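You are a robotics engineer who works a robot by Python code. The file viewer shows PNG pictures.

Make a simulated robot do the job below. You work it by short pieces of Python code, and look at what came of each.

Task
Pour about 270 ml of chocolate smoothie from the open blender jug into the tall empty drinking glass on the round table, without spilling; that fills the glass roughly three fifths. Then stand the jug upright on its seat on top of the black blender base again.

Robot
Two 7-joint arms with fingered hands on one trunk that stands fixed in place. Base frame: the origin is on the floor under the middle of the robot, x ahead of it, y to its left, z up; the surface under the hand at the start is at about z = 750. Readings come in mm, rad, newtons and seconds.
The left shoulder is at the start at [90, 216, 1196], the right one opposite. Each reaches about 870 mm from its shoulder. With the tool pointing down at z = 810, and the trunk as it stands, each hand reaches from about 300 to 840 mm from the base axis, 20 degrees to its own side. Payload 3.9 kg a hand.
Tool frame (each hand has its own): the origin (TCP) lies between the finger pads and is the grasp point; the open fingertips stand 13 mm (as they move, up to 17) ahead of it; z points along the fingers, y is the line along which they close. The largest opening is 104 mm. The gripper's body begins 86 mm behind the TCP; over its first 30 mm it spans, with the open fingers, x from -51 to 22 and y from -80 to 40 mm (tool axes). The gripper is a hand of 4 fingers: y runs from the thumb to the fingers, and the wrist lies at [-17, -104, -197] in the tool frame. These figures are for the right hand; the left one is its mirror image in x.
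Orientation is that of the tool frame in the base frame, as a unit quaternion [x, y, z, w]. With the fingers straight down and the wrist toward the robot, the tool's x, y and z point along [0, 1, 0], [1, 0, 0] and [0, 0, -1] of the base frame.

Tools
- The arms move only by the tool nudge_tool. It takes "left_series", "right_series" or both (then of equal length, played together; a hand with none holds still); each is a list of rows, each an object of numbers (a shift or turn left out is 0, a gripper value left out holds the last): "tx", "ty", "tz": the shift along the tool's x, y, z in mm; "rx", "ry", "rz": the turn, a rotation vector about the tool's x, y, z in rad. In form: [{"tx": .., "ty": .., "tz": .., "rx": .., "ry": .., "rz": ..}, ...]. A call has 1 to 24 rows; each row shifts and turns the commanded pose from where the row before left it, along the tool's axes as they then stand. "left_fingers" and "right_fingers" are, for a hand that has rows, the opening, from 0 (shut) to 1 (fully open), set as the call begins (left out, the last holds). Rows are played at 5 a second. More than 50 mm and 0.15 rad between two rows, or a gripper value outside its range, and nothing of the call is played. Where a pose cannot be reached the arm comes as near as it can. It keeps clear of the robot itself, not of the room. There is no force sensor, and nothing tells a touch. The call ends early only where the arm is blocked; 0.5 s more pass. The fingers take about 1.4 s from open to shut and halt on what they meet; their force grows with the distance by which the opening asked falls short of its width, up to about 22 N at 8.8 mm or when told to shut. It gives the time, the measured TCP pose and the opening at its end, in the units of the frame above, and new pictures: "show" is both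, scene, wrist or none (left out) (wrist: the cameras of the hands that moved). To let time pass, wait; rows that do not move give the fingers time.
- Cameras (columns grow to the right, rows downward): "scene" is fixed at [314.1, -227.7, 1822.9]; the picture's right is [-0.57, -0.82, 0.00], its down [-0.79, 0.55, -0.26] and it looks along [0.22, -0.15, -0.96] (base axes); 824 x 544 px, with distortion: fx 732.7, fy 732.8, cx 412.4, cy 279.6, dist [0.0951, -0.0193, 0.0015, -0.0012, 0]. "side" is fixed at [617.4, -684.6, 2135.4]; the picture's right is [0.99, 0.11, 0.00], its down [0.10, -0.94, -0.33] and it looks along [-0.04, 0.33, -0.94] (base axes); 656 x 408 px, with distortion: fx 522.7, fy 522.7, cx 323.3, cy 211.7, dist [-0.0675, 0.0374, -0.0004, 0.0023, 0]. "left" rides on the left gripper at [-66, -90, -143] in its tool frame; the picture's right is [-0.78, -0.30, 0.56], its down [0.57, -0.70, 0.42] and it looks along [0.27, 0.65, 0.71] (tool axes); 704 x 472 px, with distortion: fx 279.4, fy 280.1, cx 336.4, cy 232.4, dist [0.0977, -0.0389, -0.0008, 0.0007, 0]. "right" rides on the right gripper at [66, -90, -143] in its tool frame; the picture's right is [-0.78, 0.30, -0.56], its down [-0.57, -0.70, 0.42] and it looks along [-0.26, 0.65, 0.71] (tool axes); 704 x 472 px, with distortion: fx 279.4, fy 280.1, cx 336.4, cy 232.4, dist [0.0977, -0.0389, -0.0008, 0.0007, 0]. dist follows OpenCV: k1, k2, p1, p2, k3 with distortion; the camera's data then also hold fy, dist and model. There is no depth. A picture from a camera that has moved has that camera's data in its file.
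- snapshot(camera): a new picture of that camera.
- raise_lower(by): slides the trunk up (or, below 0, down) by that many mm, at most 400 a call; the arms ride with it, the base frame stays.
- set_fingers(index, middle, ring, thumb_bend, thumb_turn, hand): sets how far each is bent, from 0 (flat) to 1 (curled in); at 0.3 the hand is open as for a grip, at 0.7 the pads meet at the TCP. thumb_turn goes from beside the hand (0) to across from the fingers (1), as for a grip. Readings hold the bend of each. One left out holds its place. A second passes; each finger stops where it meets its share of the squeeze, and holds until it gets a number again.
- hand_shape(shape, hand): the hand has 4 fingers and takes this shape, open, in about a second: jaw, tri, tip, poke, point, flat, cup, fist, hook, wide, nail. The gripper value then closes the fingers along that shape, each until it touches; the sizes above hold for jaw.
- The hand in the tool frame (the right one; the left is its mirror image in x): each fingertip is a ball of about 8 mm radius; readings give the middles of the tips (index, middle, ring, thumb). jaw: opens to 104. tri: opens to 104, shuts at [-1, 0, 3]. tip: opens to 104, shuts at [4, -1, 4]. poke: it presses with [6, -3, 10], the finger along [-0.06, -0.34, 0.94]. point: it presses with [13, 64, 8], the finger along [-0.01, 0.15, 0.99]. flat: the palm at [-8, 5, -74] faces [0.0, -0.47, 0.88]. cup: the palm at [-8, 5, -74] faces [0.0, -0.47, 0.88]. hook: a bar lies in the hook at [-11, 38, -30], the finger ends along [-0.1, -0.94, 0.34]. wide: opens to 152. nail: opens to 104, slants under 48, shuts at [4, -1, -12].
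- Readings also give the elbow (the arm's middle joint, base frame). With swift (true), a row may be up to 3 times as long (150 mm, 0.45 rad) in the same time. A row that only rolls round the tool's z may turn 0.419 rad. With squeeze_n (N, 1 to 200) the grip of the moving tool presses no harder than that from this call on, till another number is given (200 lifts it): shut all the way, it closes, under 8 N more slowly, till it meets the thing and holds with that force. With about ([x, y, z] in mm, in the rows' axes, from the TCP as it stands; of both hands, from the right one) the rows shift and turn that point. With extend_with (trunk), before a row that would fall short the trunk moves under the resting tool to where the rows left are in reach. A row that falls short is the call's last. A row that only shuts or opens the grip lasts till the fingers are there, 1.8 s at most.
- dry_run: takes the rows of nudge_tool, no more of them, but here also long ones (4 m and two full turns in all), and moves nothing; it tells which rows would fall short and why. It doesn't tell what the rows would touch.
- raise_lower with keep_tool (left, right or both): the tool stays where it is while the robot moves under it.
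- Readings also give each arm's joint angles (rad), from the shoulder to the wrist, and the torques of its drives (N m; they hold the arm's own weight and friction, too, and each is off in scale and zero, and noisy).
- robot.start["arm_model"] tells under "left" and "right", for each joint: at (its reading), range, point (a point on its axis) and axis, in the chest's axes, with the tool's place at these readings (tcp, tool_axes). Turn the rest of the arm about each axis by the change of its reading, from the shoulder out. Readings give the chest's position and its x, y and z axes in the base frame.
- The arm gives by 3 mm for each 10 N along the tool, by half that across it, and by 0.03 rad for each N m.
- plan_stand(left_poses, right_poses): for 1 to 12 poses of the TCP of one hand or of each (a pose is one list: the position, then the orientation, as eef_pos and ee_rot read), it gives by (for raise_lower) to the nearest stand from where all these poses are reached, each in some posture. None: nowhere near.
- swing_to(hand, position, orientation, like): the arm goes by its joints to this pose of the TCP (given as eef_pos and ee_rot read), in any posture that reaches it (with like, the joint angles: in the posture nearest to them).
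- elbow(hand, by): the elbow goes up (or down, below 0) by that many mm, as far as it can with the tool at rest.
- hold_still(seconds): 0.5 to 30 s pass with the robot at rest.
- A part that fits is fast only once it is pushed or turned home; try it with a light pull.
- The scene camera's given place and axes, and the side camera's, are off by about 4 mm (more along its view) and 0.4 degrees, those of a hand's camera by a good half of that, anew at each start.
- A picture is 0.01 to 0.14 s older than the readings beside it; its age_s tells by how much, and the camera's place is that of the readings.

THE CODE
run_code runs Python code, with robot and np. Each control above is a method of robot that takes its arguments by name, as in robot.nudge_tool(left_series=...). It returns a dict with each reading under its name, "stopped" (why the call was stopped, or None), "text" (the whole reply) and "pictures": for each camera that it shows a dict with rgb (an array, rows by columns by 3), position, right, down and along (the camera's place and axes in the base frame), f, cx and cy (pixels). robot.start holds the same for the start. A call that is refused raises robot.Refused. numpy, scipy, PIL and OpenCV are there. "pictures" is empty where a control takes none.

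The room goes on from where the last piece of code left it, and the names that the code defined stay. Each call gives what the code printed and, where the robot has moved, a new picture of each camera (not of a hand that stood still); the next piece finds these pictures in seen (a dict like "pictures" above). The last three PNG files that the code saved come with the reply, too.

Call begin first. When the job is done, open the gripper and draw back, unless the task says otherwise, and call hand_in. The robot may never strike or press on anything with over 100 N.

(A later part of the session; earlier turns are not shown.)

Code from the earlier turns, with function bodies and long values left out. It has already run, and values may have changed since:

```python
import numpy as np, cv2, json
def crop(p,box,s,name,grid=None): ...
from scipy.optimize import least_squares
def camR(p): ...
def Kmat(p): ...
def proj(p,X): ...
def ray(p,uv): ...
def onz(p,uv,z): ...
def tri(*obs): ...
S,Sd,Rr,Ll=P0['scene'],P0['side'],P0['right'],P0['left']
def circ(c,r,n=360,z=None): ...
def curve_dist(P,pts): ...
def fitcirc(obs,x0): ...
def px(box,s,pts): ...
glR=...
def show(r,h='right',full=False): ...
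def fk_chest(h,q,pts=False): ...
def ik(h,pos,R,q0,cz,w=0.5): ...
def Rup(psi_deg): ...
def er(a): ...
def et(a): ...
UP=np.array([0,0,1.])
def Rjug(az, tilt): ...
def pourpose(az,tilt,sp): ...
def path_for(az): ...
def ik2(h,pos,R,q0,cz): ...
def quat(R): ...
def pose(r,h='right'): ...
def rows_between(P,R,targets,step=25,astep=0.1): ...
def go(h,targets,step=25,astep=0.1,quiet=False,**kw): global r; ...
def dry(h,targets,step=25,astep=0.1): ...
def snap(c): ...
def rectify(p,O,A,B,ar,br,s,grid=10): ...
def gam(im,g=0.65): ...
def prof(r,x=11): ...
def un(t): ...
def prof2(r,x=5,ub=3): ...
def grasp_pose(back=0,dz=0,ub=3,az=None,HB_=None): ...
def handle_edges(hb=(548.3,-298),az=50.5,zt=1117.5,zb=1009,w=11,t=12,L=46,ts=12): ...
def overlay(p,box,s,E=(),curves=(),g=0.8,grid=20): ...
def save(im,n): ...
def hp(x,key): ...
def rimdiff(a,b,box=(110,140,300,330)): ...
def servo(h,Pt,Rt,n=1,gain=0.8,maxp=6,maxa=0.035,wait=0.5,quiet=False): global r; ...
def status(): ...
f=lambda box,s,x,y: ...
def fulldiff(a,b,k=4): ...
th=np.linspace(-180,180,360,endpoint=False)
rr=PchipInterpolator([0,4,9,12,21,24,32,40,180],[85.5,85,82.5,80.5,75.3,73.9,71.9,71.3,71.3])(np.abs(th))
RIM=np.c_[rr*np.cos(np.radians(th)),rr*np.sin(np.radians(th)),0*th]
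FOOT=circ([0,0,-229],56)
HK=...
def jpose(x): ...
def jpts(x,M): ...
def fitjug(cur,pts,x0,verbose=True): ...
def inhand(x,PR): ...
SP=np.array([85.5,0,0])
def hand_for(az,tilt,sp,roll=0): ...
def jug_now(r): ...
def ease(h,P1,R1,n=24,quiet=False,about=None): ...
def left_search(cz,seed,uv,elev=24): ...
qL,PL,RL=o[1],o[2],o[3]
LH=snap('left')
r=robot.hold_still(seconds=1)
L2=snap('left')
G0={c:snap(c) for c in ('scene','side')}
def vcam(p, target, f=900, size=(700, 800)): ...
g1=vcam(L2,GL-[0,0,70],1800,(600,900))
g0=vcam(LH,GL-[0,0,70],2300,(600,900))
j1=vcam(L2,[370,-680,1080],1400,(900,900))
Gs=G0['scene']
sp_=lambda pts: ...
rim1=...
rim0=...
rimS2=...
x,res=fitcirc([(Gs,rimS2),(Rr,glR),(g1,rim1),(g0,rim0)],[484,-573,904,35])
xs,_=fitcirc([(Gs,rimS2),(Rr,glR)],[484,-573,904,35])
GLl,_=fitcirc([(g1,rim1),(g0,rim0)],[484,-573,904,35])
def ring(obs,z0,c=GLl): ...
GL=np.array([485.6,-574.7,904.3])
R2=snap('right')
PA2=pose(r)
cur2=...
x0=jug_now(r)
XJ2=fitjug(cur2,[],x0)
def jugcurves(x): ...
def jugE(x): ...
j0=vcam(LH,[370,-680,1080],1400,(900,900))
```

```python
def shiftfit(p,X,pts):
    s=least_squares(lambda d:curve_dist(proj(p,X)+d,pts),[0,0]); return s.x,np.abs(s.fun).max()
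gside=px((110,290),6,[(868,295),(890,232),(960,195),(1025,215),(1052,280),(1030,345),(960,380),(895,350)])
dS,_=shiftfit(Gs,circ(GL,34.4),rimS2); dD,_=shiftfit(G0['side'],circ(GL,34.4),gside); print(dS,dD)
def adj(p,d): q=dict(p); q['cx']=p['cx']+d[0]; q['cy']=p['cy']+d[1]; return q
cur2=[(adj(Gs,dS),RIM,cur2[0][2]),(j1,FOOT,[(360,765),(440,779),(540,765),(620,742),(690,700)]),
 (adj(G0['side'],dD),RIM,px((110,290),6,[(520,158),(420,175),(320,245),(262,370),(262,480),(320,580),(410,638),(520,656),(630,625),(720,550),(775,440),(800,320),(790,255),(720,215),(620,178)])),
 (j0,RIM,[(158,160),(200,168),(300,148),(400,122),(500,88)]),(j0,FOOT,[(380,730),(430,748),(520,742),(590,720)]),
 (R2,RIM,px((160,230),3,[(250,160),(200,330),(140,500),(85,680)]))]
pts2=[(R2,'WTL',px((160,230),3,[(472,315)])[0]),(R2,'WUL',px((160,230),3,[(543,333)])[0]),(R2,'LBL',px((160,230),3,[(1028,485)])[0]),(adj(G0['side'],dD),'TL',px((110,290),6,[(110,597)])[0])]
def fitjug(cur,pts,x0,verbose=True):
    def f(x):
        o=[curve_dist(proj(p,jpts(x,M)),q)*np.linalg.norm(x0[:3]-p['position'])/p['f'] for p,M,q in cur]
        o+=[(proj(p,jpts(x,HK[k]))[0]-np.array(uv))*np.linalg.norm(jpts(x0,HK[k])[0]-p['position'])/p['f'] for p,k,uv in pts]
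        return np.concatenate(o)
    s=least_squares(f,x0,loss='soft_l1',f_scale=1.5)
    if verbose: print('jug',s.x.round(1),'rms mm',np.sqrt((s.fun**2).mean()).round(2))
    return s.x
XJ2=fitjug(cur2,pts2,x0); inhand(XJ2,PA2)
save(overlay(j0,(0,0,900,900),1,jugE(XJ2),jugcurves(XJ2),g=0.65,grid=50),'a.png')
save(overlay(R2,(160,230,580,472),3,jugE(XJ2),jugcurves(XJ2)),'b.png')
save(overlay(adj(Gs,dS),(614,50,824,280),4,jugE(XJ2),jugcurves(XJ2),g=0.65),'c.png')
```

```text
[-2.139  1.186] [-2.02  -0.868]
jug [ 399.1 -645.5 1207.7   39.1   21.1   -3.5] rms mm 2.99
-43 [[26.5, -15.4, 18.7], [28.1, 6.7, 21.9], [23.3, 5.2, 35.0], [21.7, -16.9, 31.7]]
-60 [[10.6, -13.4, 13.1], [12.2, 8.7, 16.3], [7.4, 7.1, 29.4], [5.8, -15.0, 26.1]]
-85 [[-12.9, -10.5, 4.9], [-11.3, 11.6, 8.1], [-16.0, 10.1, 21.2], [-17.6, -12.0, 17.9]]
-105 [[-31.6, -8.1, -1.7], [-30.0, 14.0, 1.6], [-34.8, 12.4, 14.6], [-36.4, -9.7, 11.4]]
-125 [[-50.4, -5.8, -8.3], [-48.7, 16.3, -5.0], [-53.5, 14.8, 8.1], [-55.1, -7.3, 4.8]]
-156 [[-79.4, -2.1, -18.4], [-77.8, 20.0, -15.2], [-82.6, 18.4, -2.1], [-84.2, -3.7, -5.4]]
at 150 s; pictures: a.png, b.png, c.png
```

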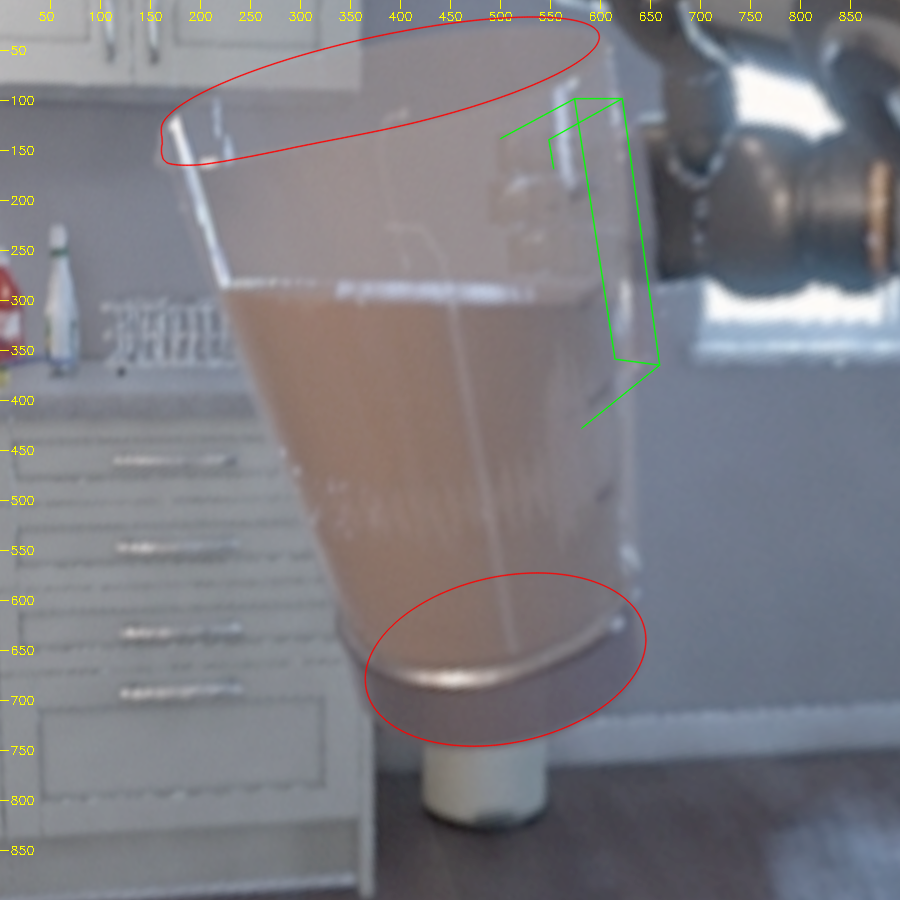

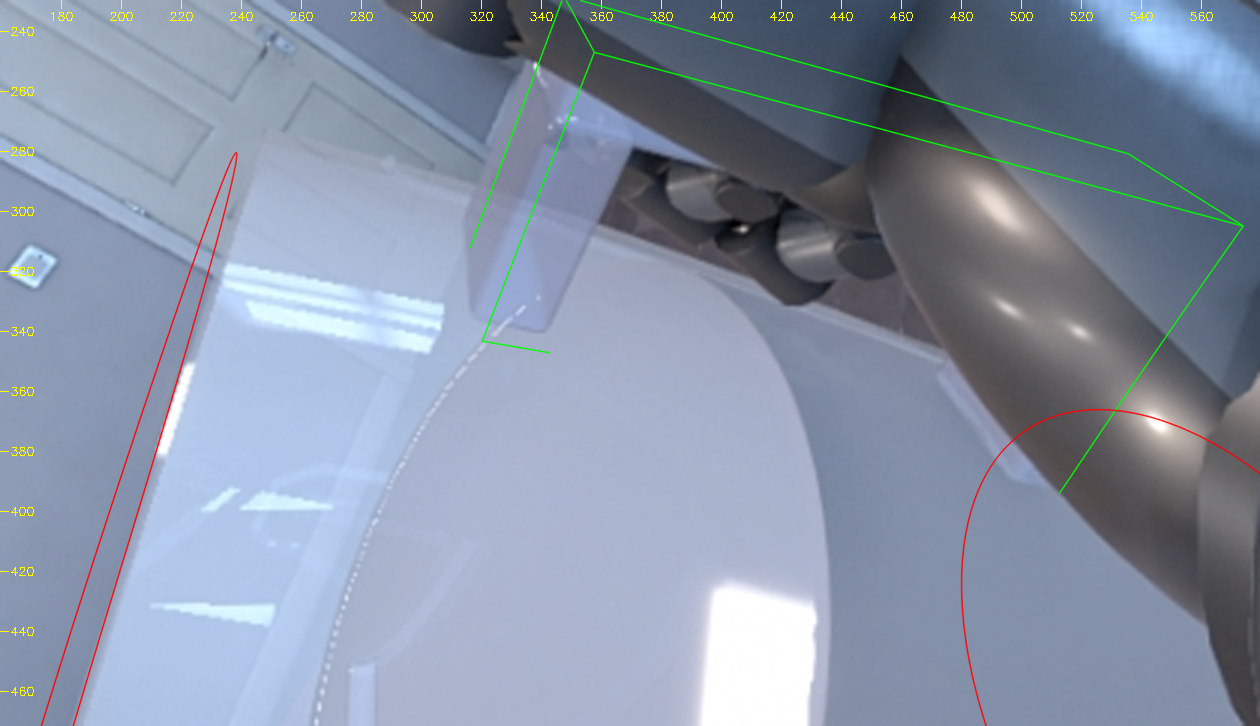

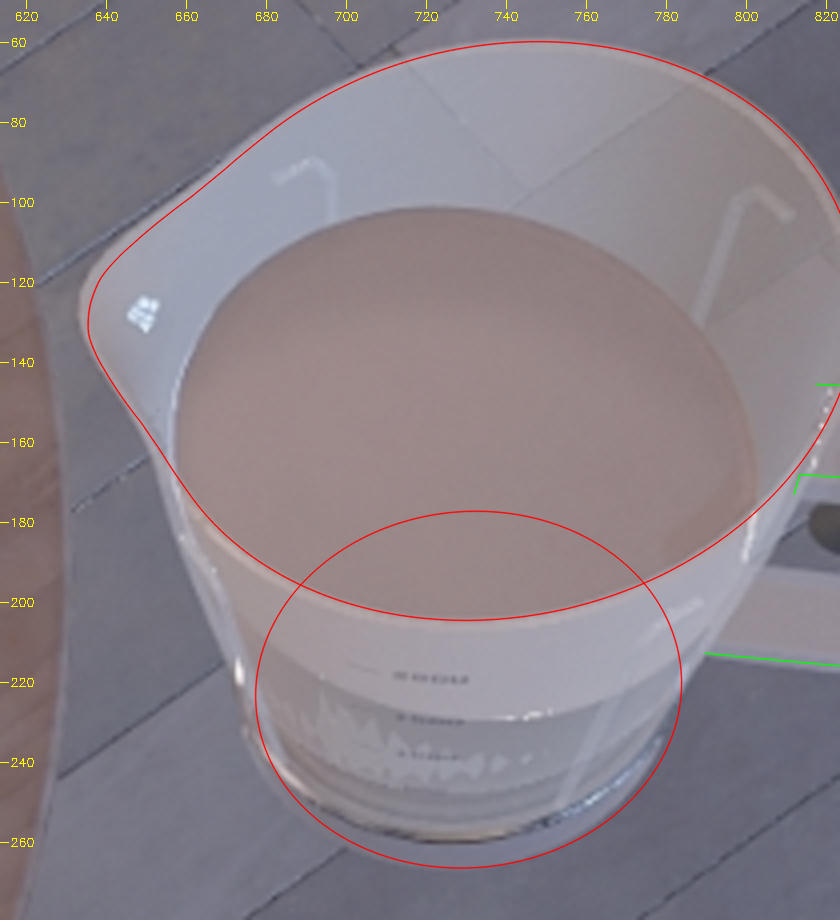

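```python
PJ,RJ=jpose(XJ2); Ph,Rh=PA2
JH=(Rh.T@(PJ-Ph),Rh.T@RJ)
edge=np.array([onz(S,uv,754) for uv in ((625,120),(630,190),(618,280),(575,380),(480,470),(300,535),(100,500),(590,40))])
s=least_squares(lambda v:np.hypot(edge[:,0]-v[0],edge[:,1]-v[1])-v[2],[850,-450,550]); TAB=s.x; print('table',TAB,s.fun.round(1))
AZP=40
def lip(back,h,side=0): return GL-back*er(AZP)+h*UP+side*et(AZP)
def clear(az,tilt,sp):
    Rj=Rjug(az,tilt); Pj=sp-Rj@SP
    pts=[]
    for z in np.linspace(0,-229,47):
        r0=72.5+(56.5-72.5)*min(1,-z/200); pts.append(np.c_[(r0+(rr-71.3)*max(0,1+z/50))[::3,None]*np.c_[np.cos(np.radians(th[::3])),np.sin(np.radians(th[::3]))],np.full(120,z)])
    X=Pj+np.vstack(pts)@Rj.T
    dr=np.maximum(0,np.hypot(X[:,0]-GL[0],X[:,1]-GL[1])-36); dz=np.maximum(0,X[:,2]-906)
    dt=np.hypot(np.maximum(0,np.hypot(X[:,0]-TAB[0],X[:,1]-TAB[1])-TAB[2]),X[:,2]-754)
    return np.hypot(dr,dz).min().round(1),dt.min().round(1)
for t,b,h in ((26,30,160),(32,25,75),(36,18,40),(39,15,26),(42,15,22),(46,15,20),(52,15,18)): print(t,b,h,clear(AZP,t,lip(b,h)))
dry('right',[hand_for(AZP,t,lip(b,h)) for t,b,h in ((26,30,160),(32,25,75),(40,15,25),(56,15,20))],step=49)
def spt(): return JH[0]+JH[1]@SP
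ease('right',*hand_for(AZP,26,lip(30,170)),about=spt()); status()
ease('right',*hand_for(AZP,32,lip(25,75)),about=spt()); r=robot.hold_still(seconds=2); status()
A3={c:snap(c) for c in ('scene','side','left','right')}; PA3=pose(r); x=jug_now(r); print(x)
j3=vcam(A3['left'],[430,-620,920],1300,(1000,900))
save(overlay(j3,(0,0,1000,900),1,[],jugcurves(x)+[circ(GL,34.4)],g=0.65,grid=50),'a.png')
save(overlay(adj(A3['scene'],dS),(500,100,760,300),5,jugE(x),jugcurves(x)[:1],g=0.65),'b.png')
save(overlay(adj(A3['side'],dD),(140,290,310,408),7,jugE(x),jugcurves(x)[:1],g=0.65),'c.png')
```

```text
table [ 812.791 -335.609  540.067] [ 3.  -3.4 -2.9  3.6  0.1 -0.2 -0.3  0.2]
26 30 160 (np.float64(88.3), np.float64(119.1))
32 25 75 (np.float64(47.8), np.float64(58.7))
36 18 40 (np.float64(20.6), np.float64(46.1))
39 15 26 (np.float64(8.9), np.float64(46.6))
42 15 22 (np.float64(7.2), np.float64(55.0))
46 15 20 (np.float64(7.1), np.float64(68.1))
52 15 18 (np.float64(8.0), np.float64(87.3))
10 every row is in reach
right fingertips at the last pose, as now bent (base frame): [[357.0, -684.0, 1047.0], [344.0, -693.0, 1036.0], [328.0, -696.0, 1023.0], [379.0, -633.0, 1138.0]]
right t 154.7 pos [ 363.  -728.  1090.3] err [-0.684  0.006  0.531] rot err deg [ 0.29   0.095 -0.041] q [0.33, 1.686, -1.82, 1.264, -1.009, -1.168, -1.325] cz 1411.4
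    tau [-2.39 19.19  1.98 -9.15  3.01 -4.05  1.47] bend [0.96, 0.99, 1.0, 0.35, 0.0] [[7.5, -1.9, 28.0], [-11.1, -2.3, 23.0], [-29.9, -7.6, 17.9]]
right t 160.2 pos [ 368.9 -722.9 1012.8] err [-0.533  0.282  1.189] rot err deg [ 0.412 -0.149 -0.317] q [0.278, 1.445, -1.815, 1.023, -0.951, -1.154, -1.408] cz 1411.4
    tau [-1.48 19.25  1.07 -9.67  2.91 -3.93  1.32] bend [0.96, 0.99, 1.0, 0.35, 0.0] [[7.5, -1.9, 28.0], [-11.1, -2.3, 23.0], [-29.9, -7.6, 17.9]]
[ 410.911 -637.521 1026.621   39.82    31.622    0.259]
at 162 s; pictures: scene, right, side, a.png, b.png, c.png
```

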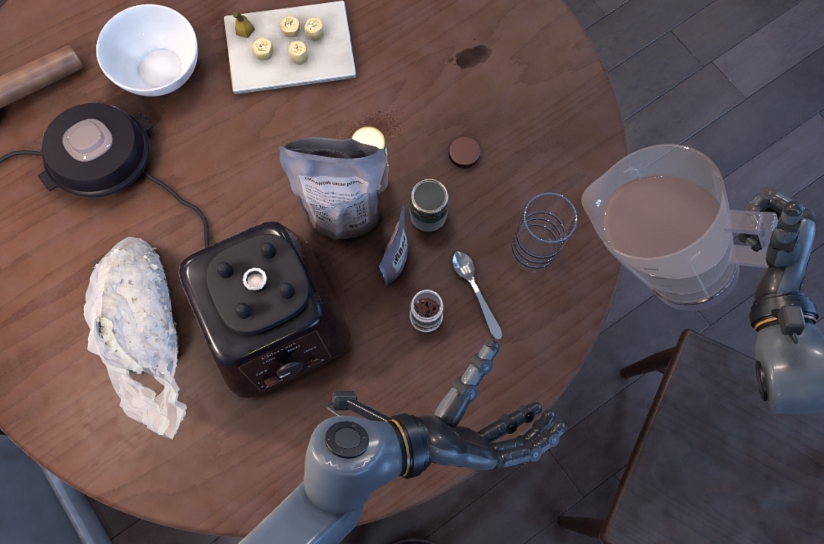

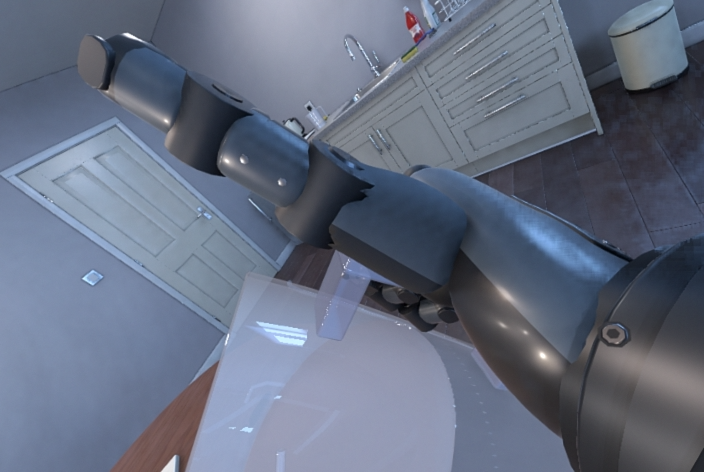

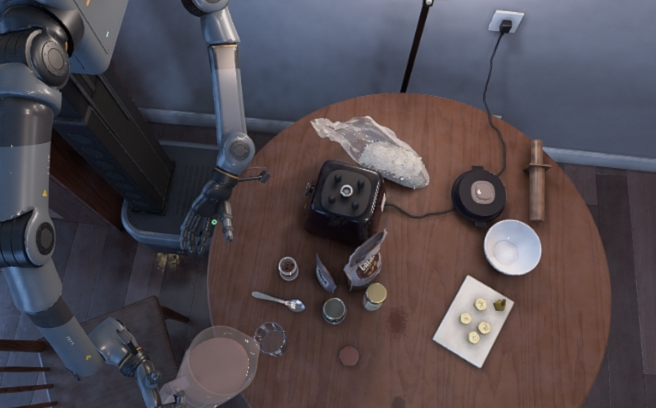

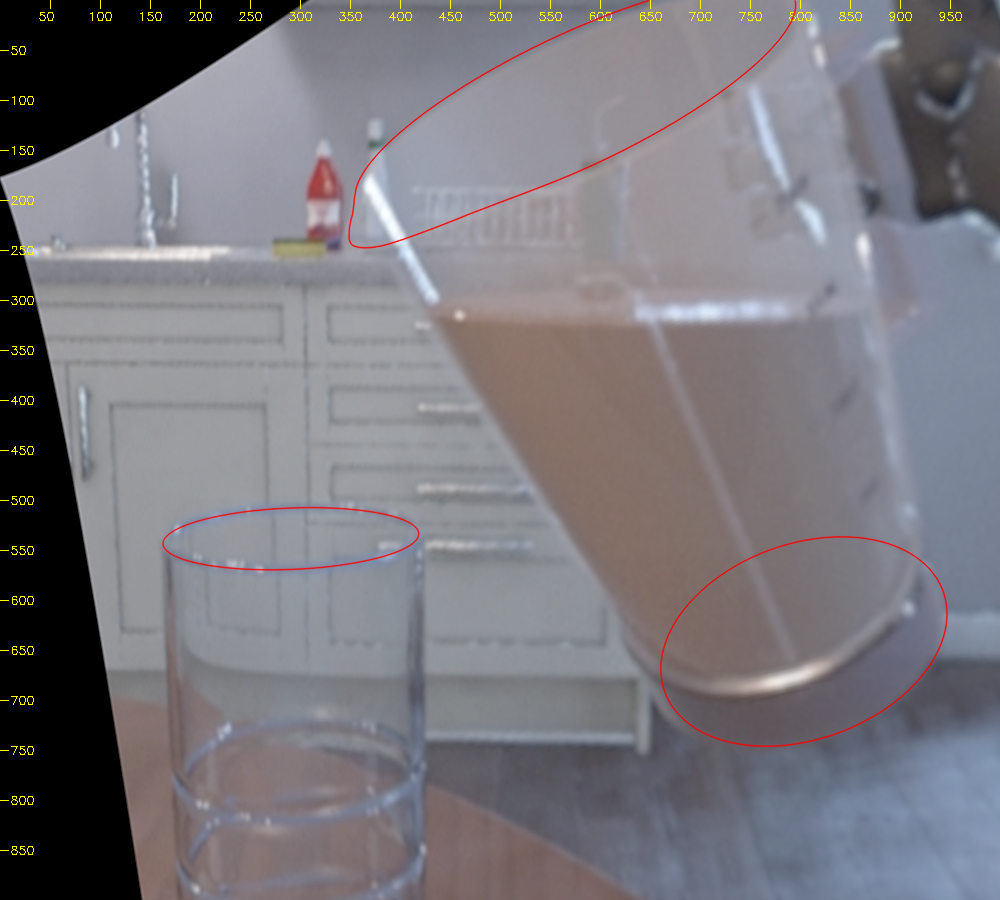

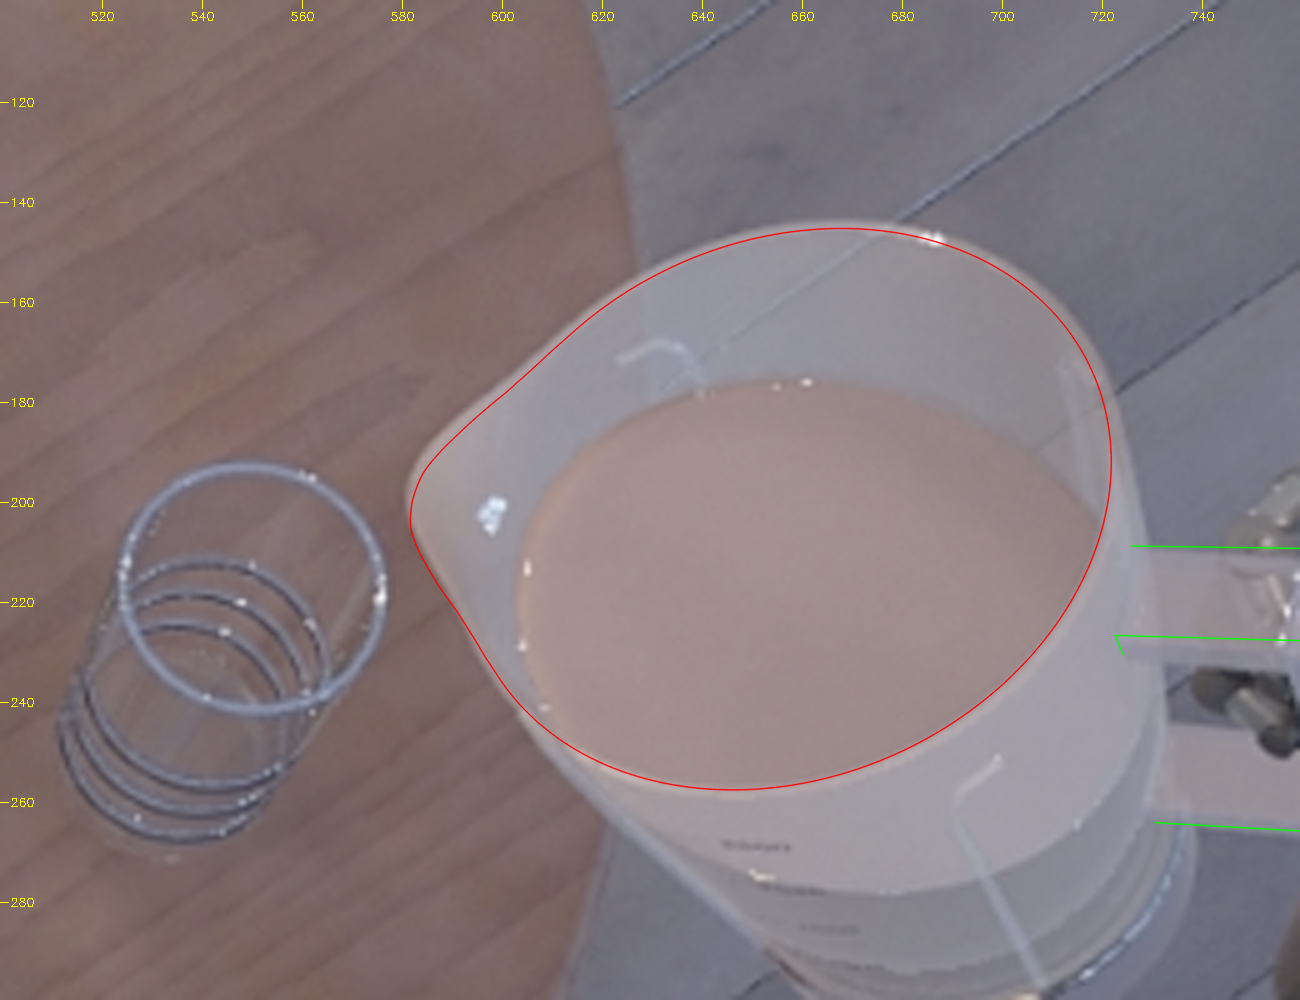

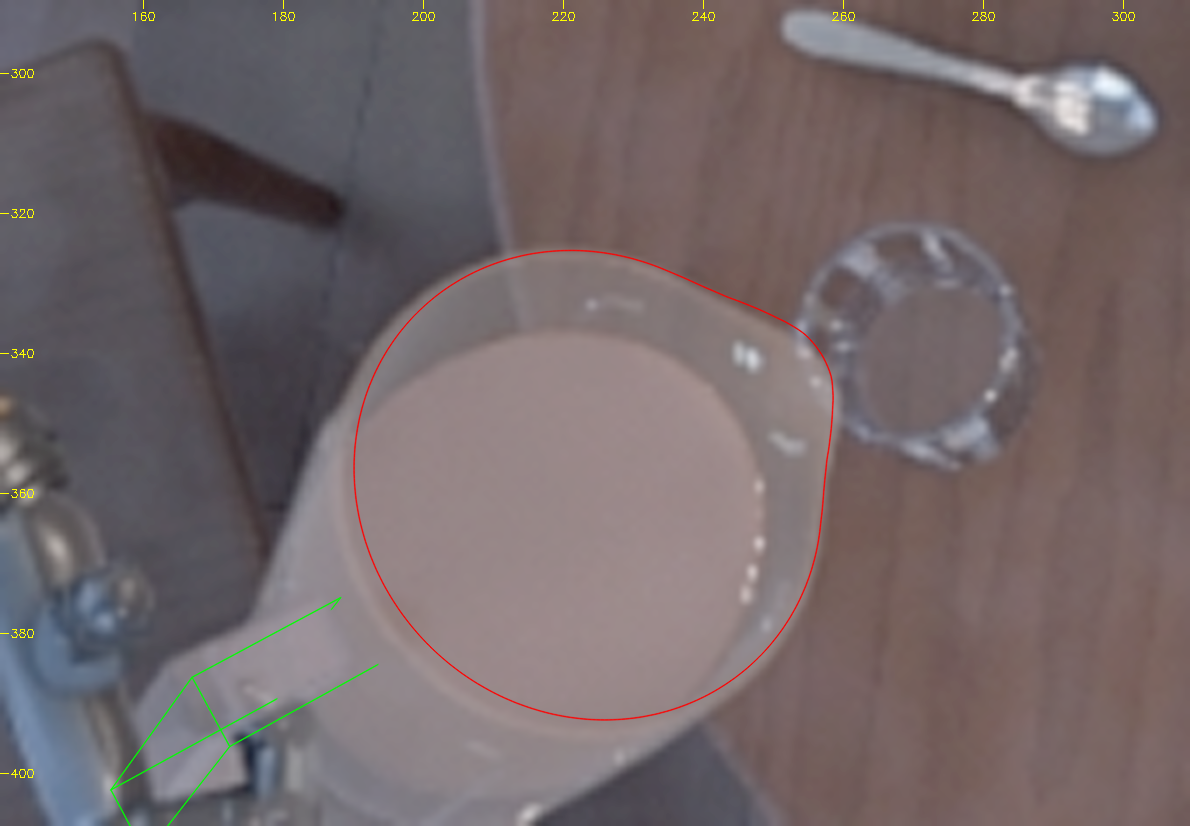

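```python
ease('right',*hand_for(AZP,38,lip(15,30,2)),about=spt(),n=20); r=robot.hold_still(seconds=2); status()
A4={c:snap(c) for c in ('scene','side','left','right')}; x=jug_now(r); print(x,'lip',jpts(x,SP)[0]-GL)
j4=vcam(A4['left'],[465,-590,900],2000,(1000,900))
save(overlay(j4,(0,0,1000,900),1,[],[],g=0.65,grid=50),'a.png')
save(overlay(adj(A4['scene'],dS),(500,160,640,280),8,[],jugcurves(x)[:1],g=0.65,grid=10),'b.png')
save(overlay(adj(A4['side'],dD),(220,305,300,375),12,[],jugcurves(x)[:1],g=0.65,grid=10),'c.png')
```

```text
right t 166.4 pos [ 378.5 -711.   982.1] err [-0.564  1.49  -0.999] rot err deg [0.276 0.173 0.24 ] q [0.304, 1.377, -1.847, 0.976, -0.918, -1.126, -1.532] cz 1411.4
    tau [-0.88 18.65  0.75 -9.73  2.76 -3.87  1.17] bend [0.96, 0.99, 1.0, 0.35, 0.0] [[7.5, -1.9, 28.0], [-11.1, -2.3, 23.0], [-29.9, -7.6, 17.9]]
[ 420.388 -624.712  986.375   40.327   37.933    0.246] lip [-13.8    -6.371  29.515]
at 168 s; pictures: scene, right, side, a.png, b.png, c.png
```

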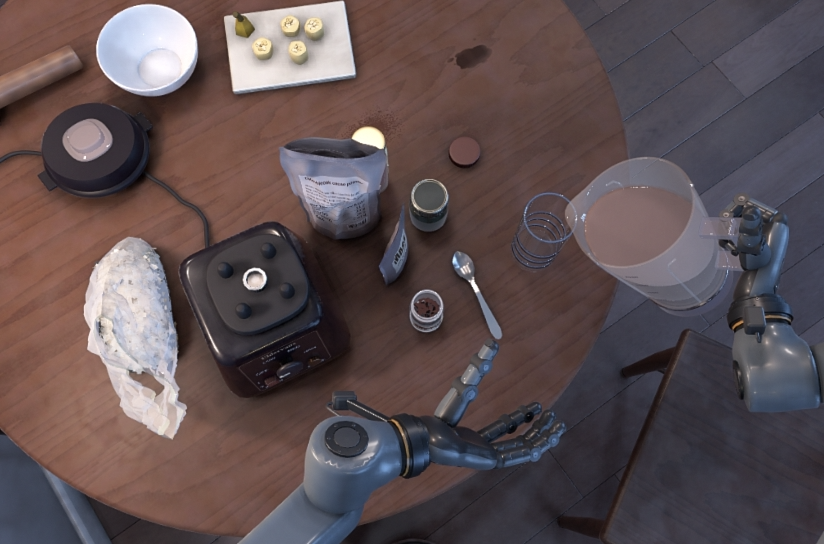

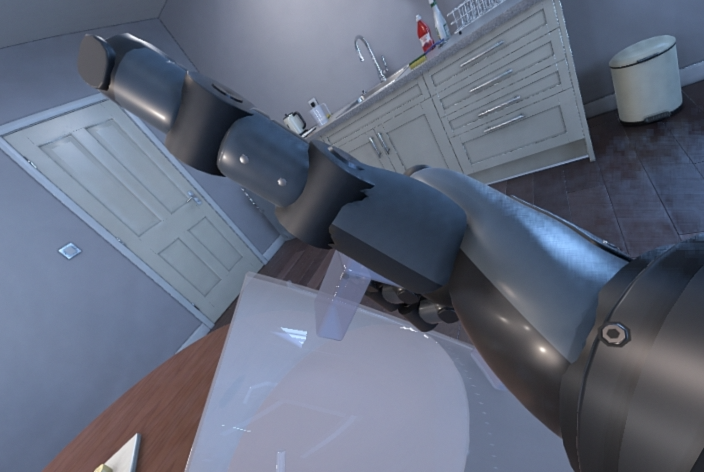

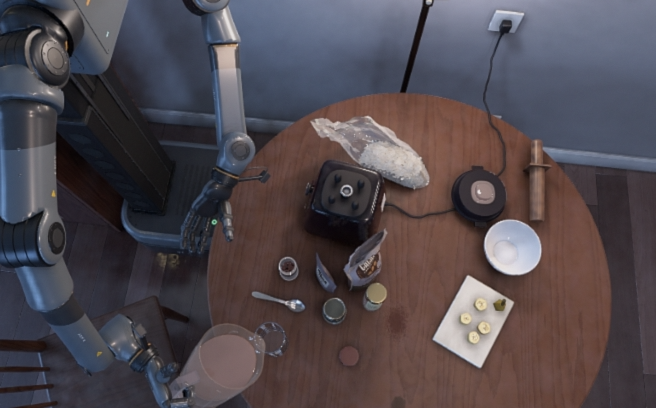

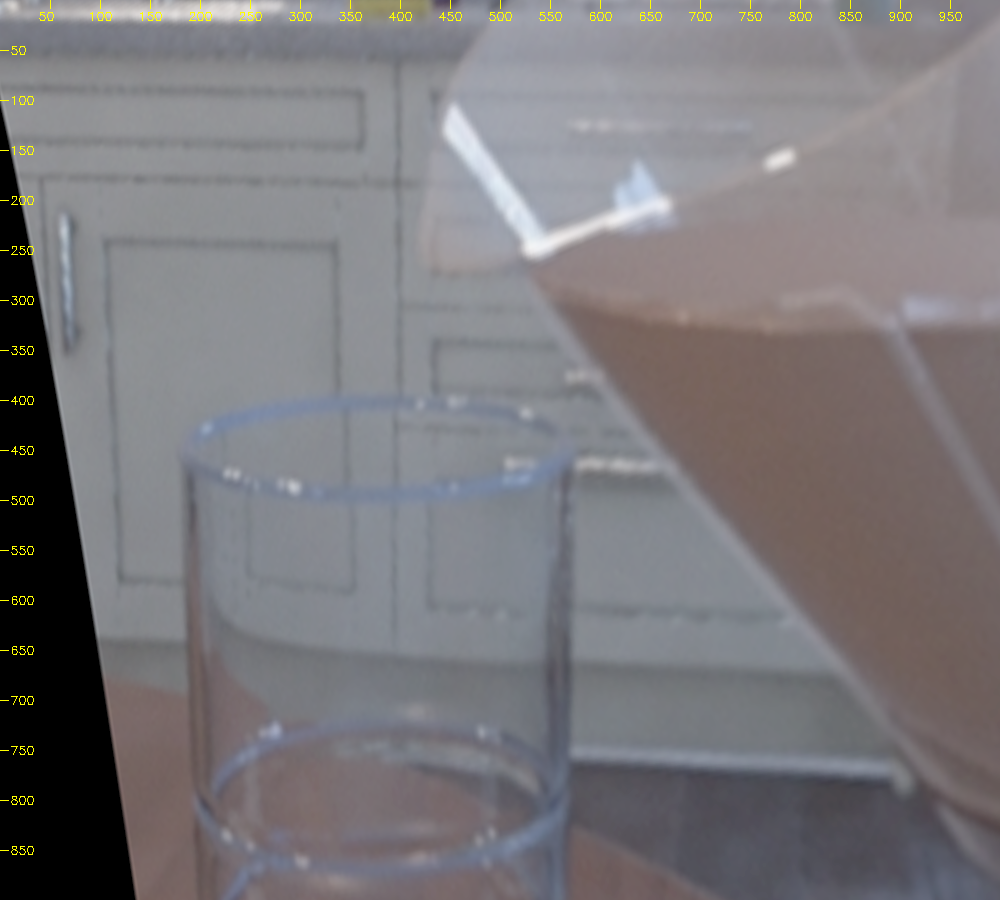

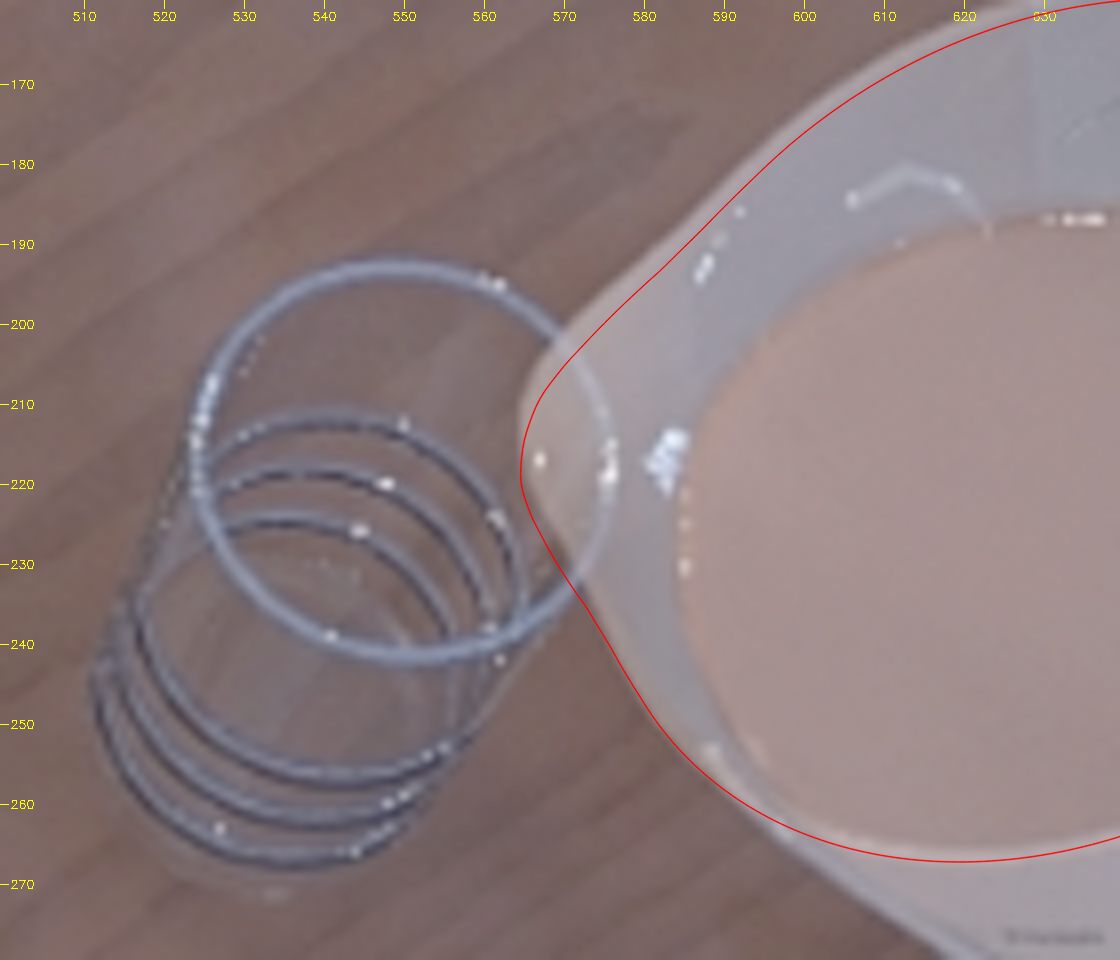

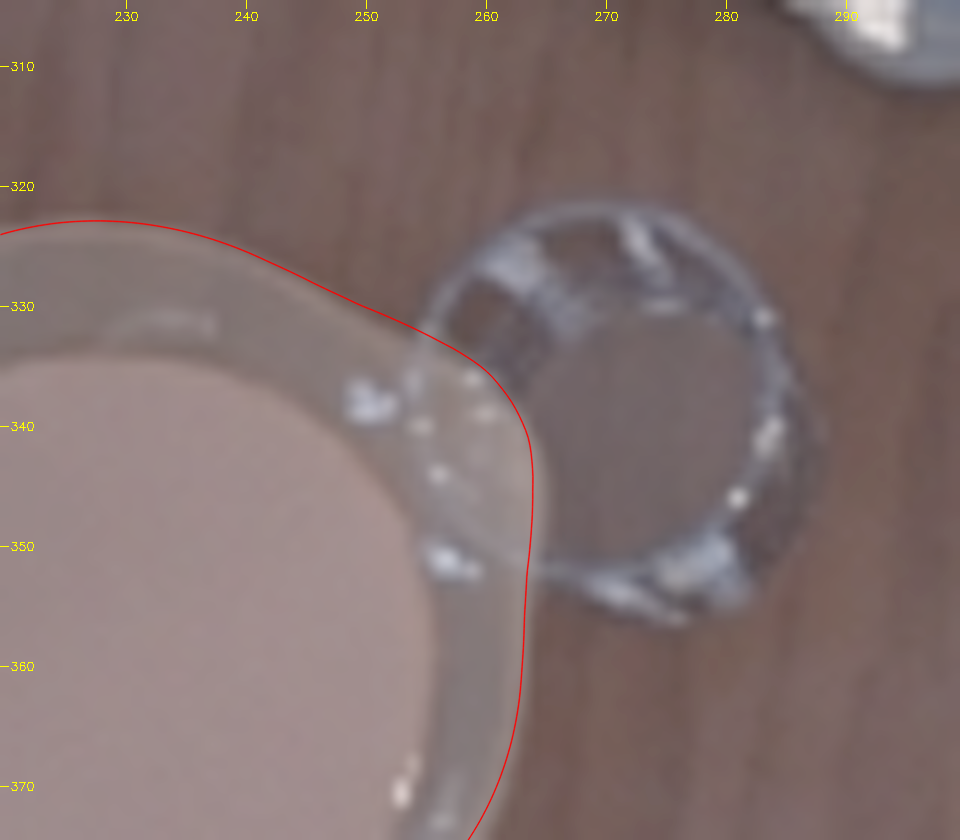

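```python
ease('right',*hand_for(AZP,39,lip(7,30,3)),about=spt(),n=8); r=robot.hold_still(seconds=1)
REF={c:snap(c) for c in ('scene','side','left')}
LOG=[]
def rec(tag,cams=('left','scene')):
    x=jug_now(r); e=dict(tag=tag,t=r['t'],tilt=x[4],lip=jpts(x,SP)[0]-GL,tau=r['right_joint torques'])
    for c in cams: e[c]=snap(c)
    LOG.append(e); return e
rec('start')
ease('right',*hand_for(AZP,46,lip(7,27,3)),about=spt(),n=8,quiet=True); rec('46')
for i in range(3):
    r=robot.hold_still(seconds=0.5); rec('hold')
ease('right',*hand_for(AZP,39,lip(7,30,3)),about=spt(),n=5,quiet=True); rec('back')
r=robot.hold_still(seconds=1.5); rec('rest',('left','scene','side'))
for e in LOG: print(e['tag'],e['t'],e['tilt'].round(2),e['lip'].round(1))
status()
def gview(p): return vcam(p,GL+[-10,-8,-45],1300,(420,800))
save(np.hstack([gam(gview(e['left'])['rgb'],0.7) for e in LOG[1:3]+LOG[4:]]),'a.png')
save(np.hstack([gam(crop(e['scene'],(500,170,620,290),3,'b.png'),0.7) for e in LOG[1:3]+LOG[4:]]),'b.png')
```

```text
right t 170.5 pos [ 385.3 -704.8  986.5] err [0.08  1.219 0.7  ] rot err deg [0.245 0.375 0.268] q [0.321, 1.405, -1.841, 1.031, -0.913, -1.117, -1.587] cz 1411.4
start 171.5 39.09 [-7.4 -1.  30.7]
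46 173.7 45.7 [-7.4 -1.4 29.6]
hold 174.4 45.7 [-7.3 -1.2 29.3]
hold 175.1 45.7 [-7.3 -1.1 29.2]
hold 175.8 45.7 [-7.3 -1.1 29.3]
back 177.4 39.01 [-7.6 -1.1 30.7]
rest 179.0 39.11 [-9.  -0.6 30.3]
    tau [-0.68 18.46  1.01 -9.32  2.56 -3.87  1.13] bend [0.96, 0.99, 1.0, 0.35, 0.0] [[7.5, -1.9, 28.0], [-11.1, -2.3, 23.0], [-29.9, -7.6, 17.9]]
at 179 s; pictures: scene, right, side, b.png
```

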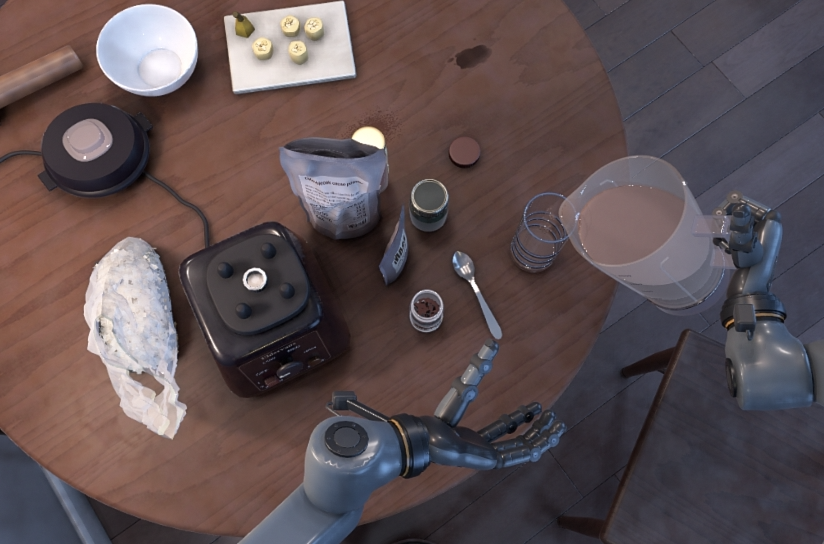

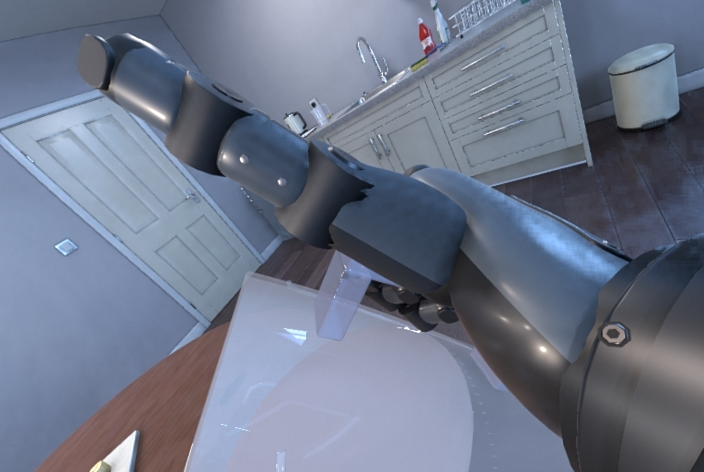

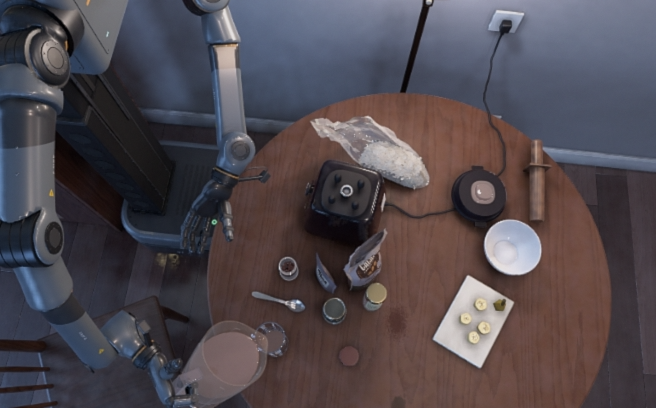

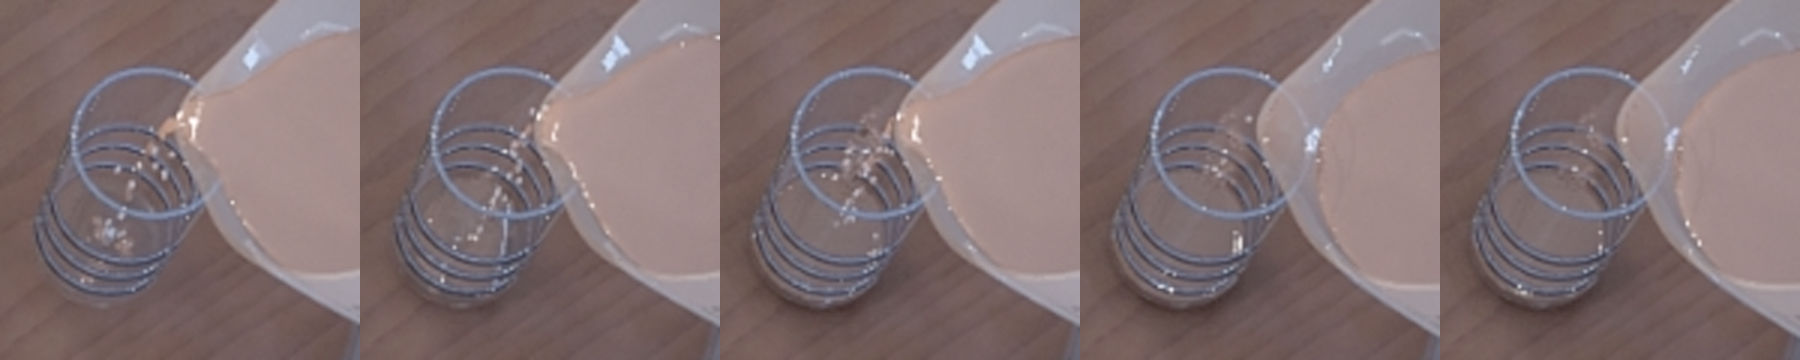

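```python
def crop(p,box,s,name=None,grid=None):
    im=p['rgb'] if isinstance(p,dict) else p
    x0,y0,x1,y1=box
    c=cv2.resize(np.ascontiguousarray(im[y0:y1,x0:x1]),None,fx=s,fy=s,interpolation=cv2.INTER_CUBIC)
    if grid:
        for x in range((x0//grid+1)*grid,x1,grid):
            X=int((x-x0+0.5)*s); cv2.line(c,(X,0),(X,8),(255,255,0),1); cv2.putText(c,str(x),(X-12,20),0,0.4,(255,255,0),1)
        for y in range((y0//grid+1)*grid,y1,grid):
            Y=int((y-y0+0.5)*s); cv2.line(c,(0,Y),(8,Y),(255,255,0),1); cv2.putText(c,str(y),(10,Y+4),0,0.4,(255,255,0),1)
    return c
save(np.hstack([gam(gview(e['left'])['rgb'],0.7) for e in LOG[1:3]+LOG[4:]]),'a.png')
gv=lambda p:vcam(p,GL-[0,0,70],1800,(600,900))
save(np.hstack([gam(crop(gv(p),(0,0,600,900),1,None,50),0.65) for p in (REF['left'],LOG[-1]['left'])]),'b.png')
save(np.hstack([fulldiff(REF['scene'],LOG[-1]['scene'],6),fulldiff(REF['left'],LOG[-1]['left'],6).tolist()+[[128]*704]*72]).astype(np.uint8),'c.png')
```

```text
at 179 s; pictures: b.png, c.png
```

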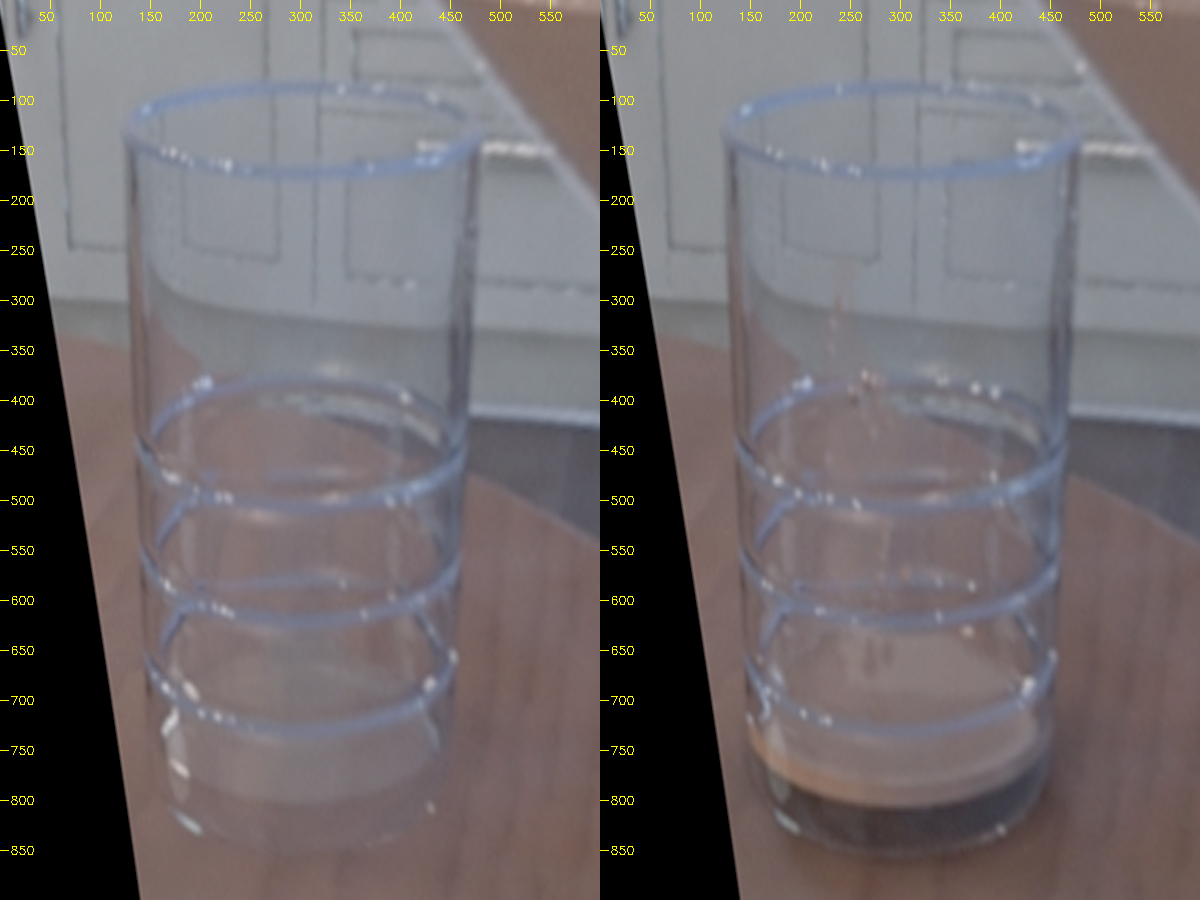

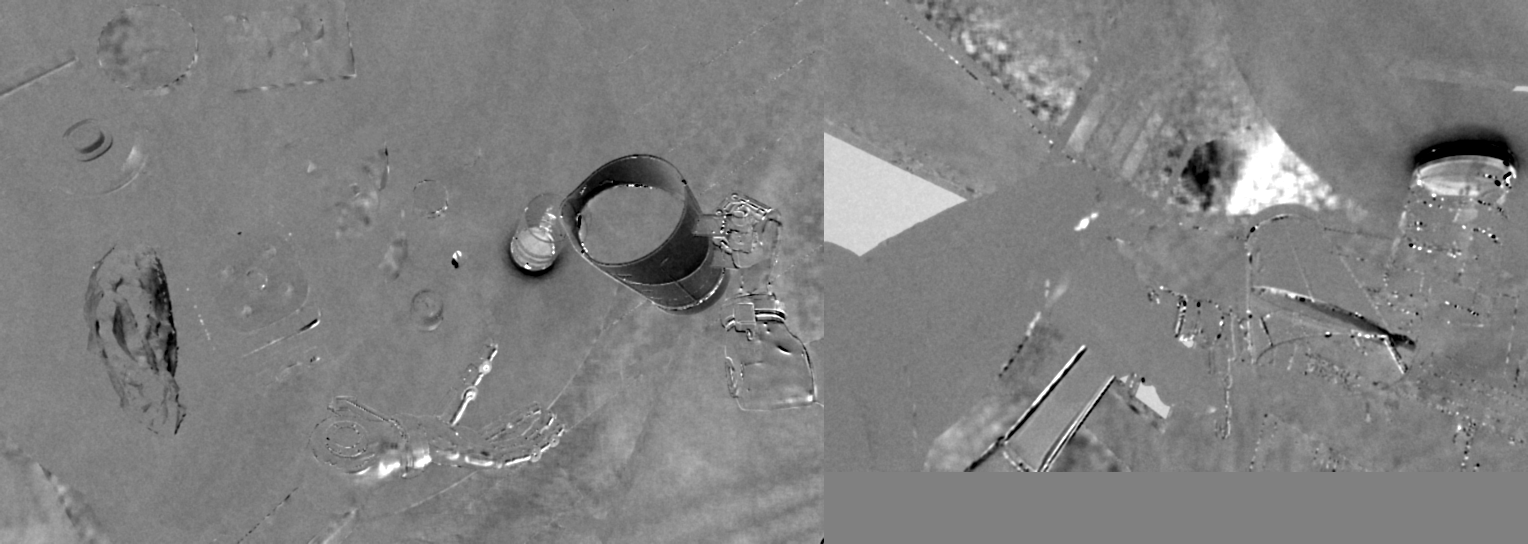

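```python
save(np.hstack([gam(gview(e['left'])['rgb'],0.7) for e in LOG[1:5]]),'a.png')
save(np.vstack([np.hstack([gam(crop(e['scene'],(505,185,595,275),7),0.7) for e in LOG[1:3]]),np.hstack([gam(crop(e['scene'],(505,185,595,275),7),0.7) for e in LOG[3:5]])]),'b.png')
save(np.hstack([gam(crop(p,(235,305,305,370),10),0.7) for p in (REF['side'],LOG[-1]['side'])]),'c.png')
```

```text
at 179 s; pictures: a.png, b.png, c.png
```

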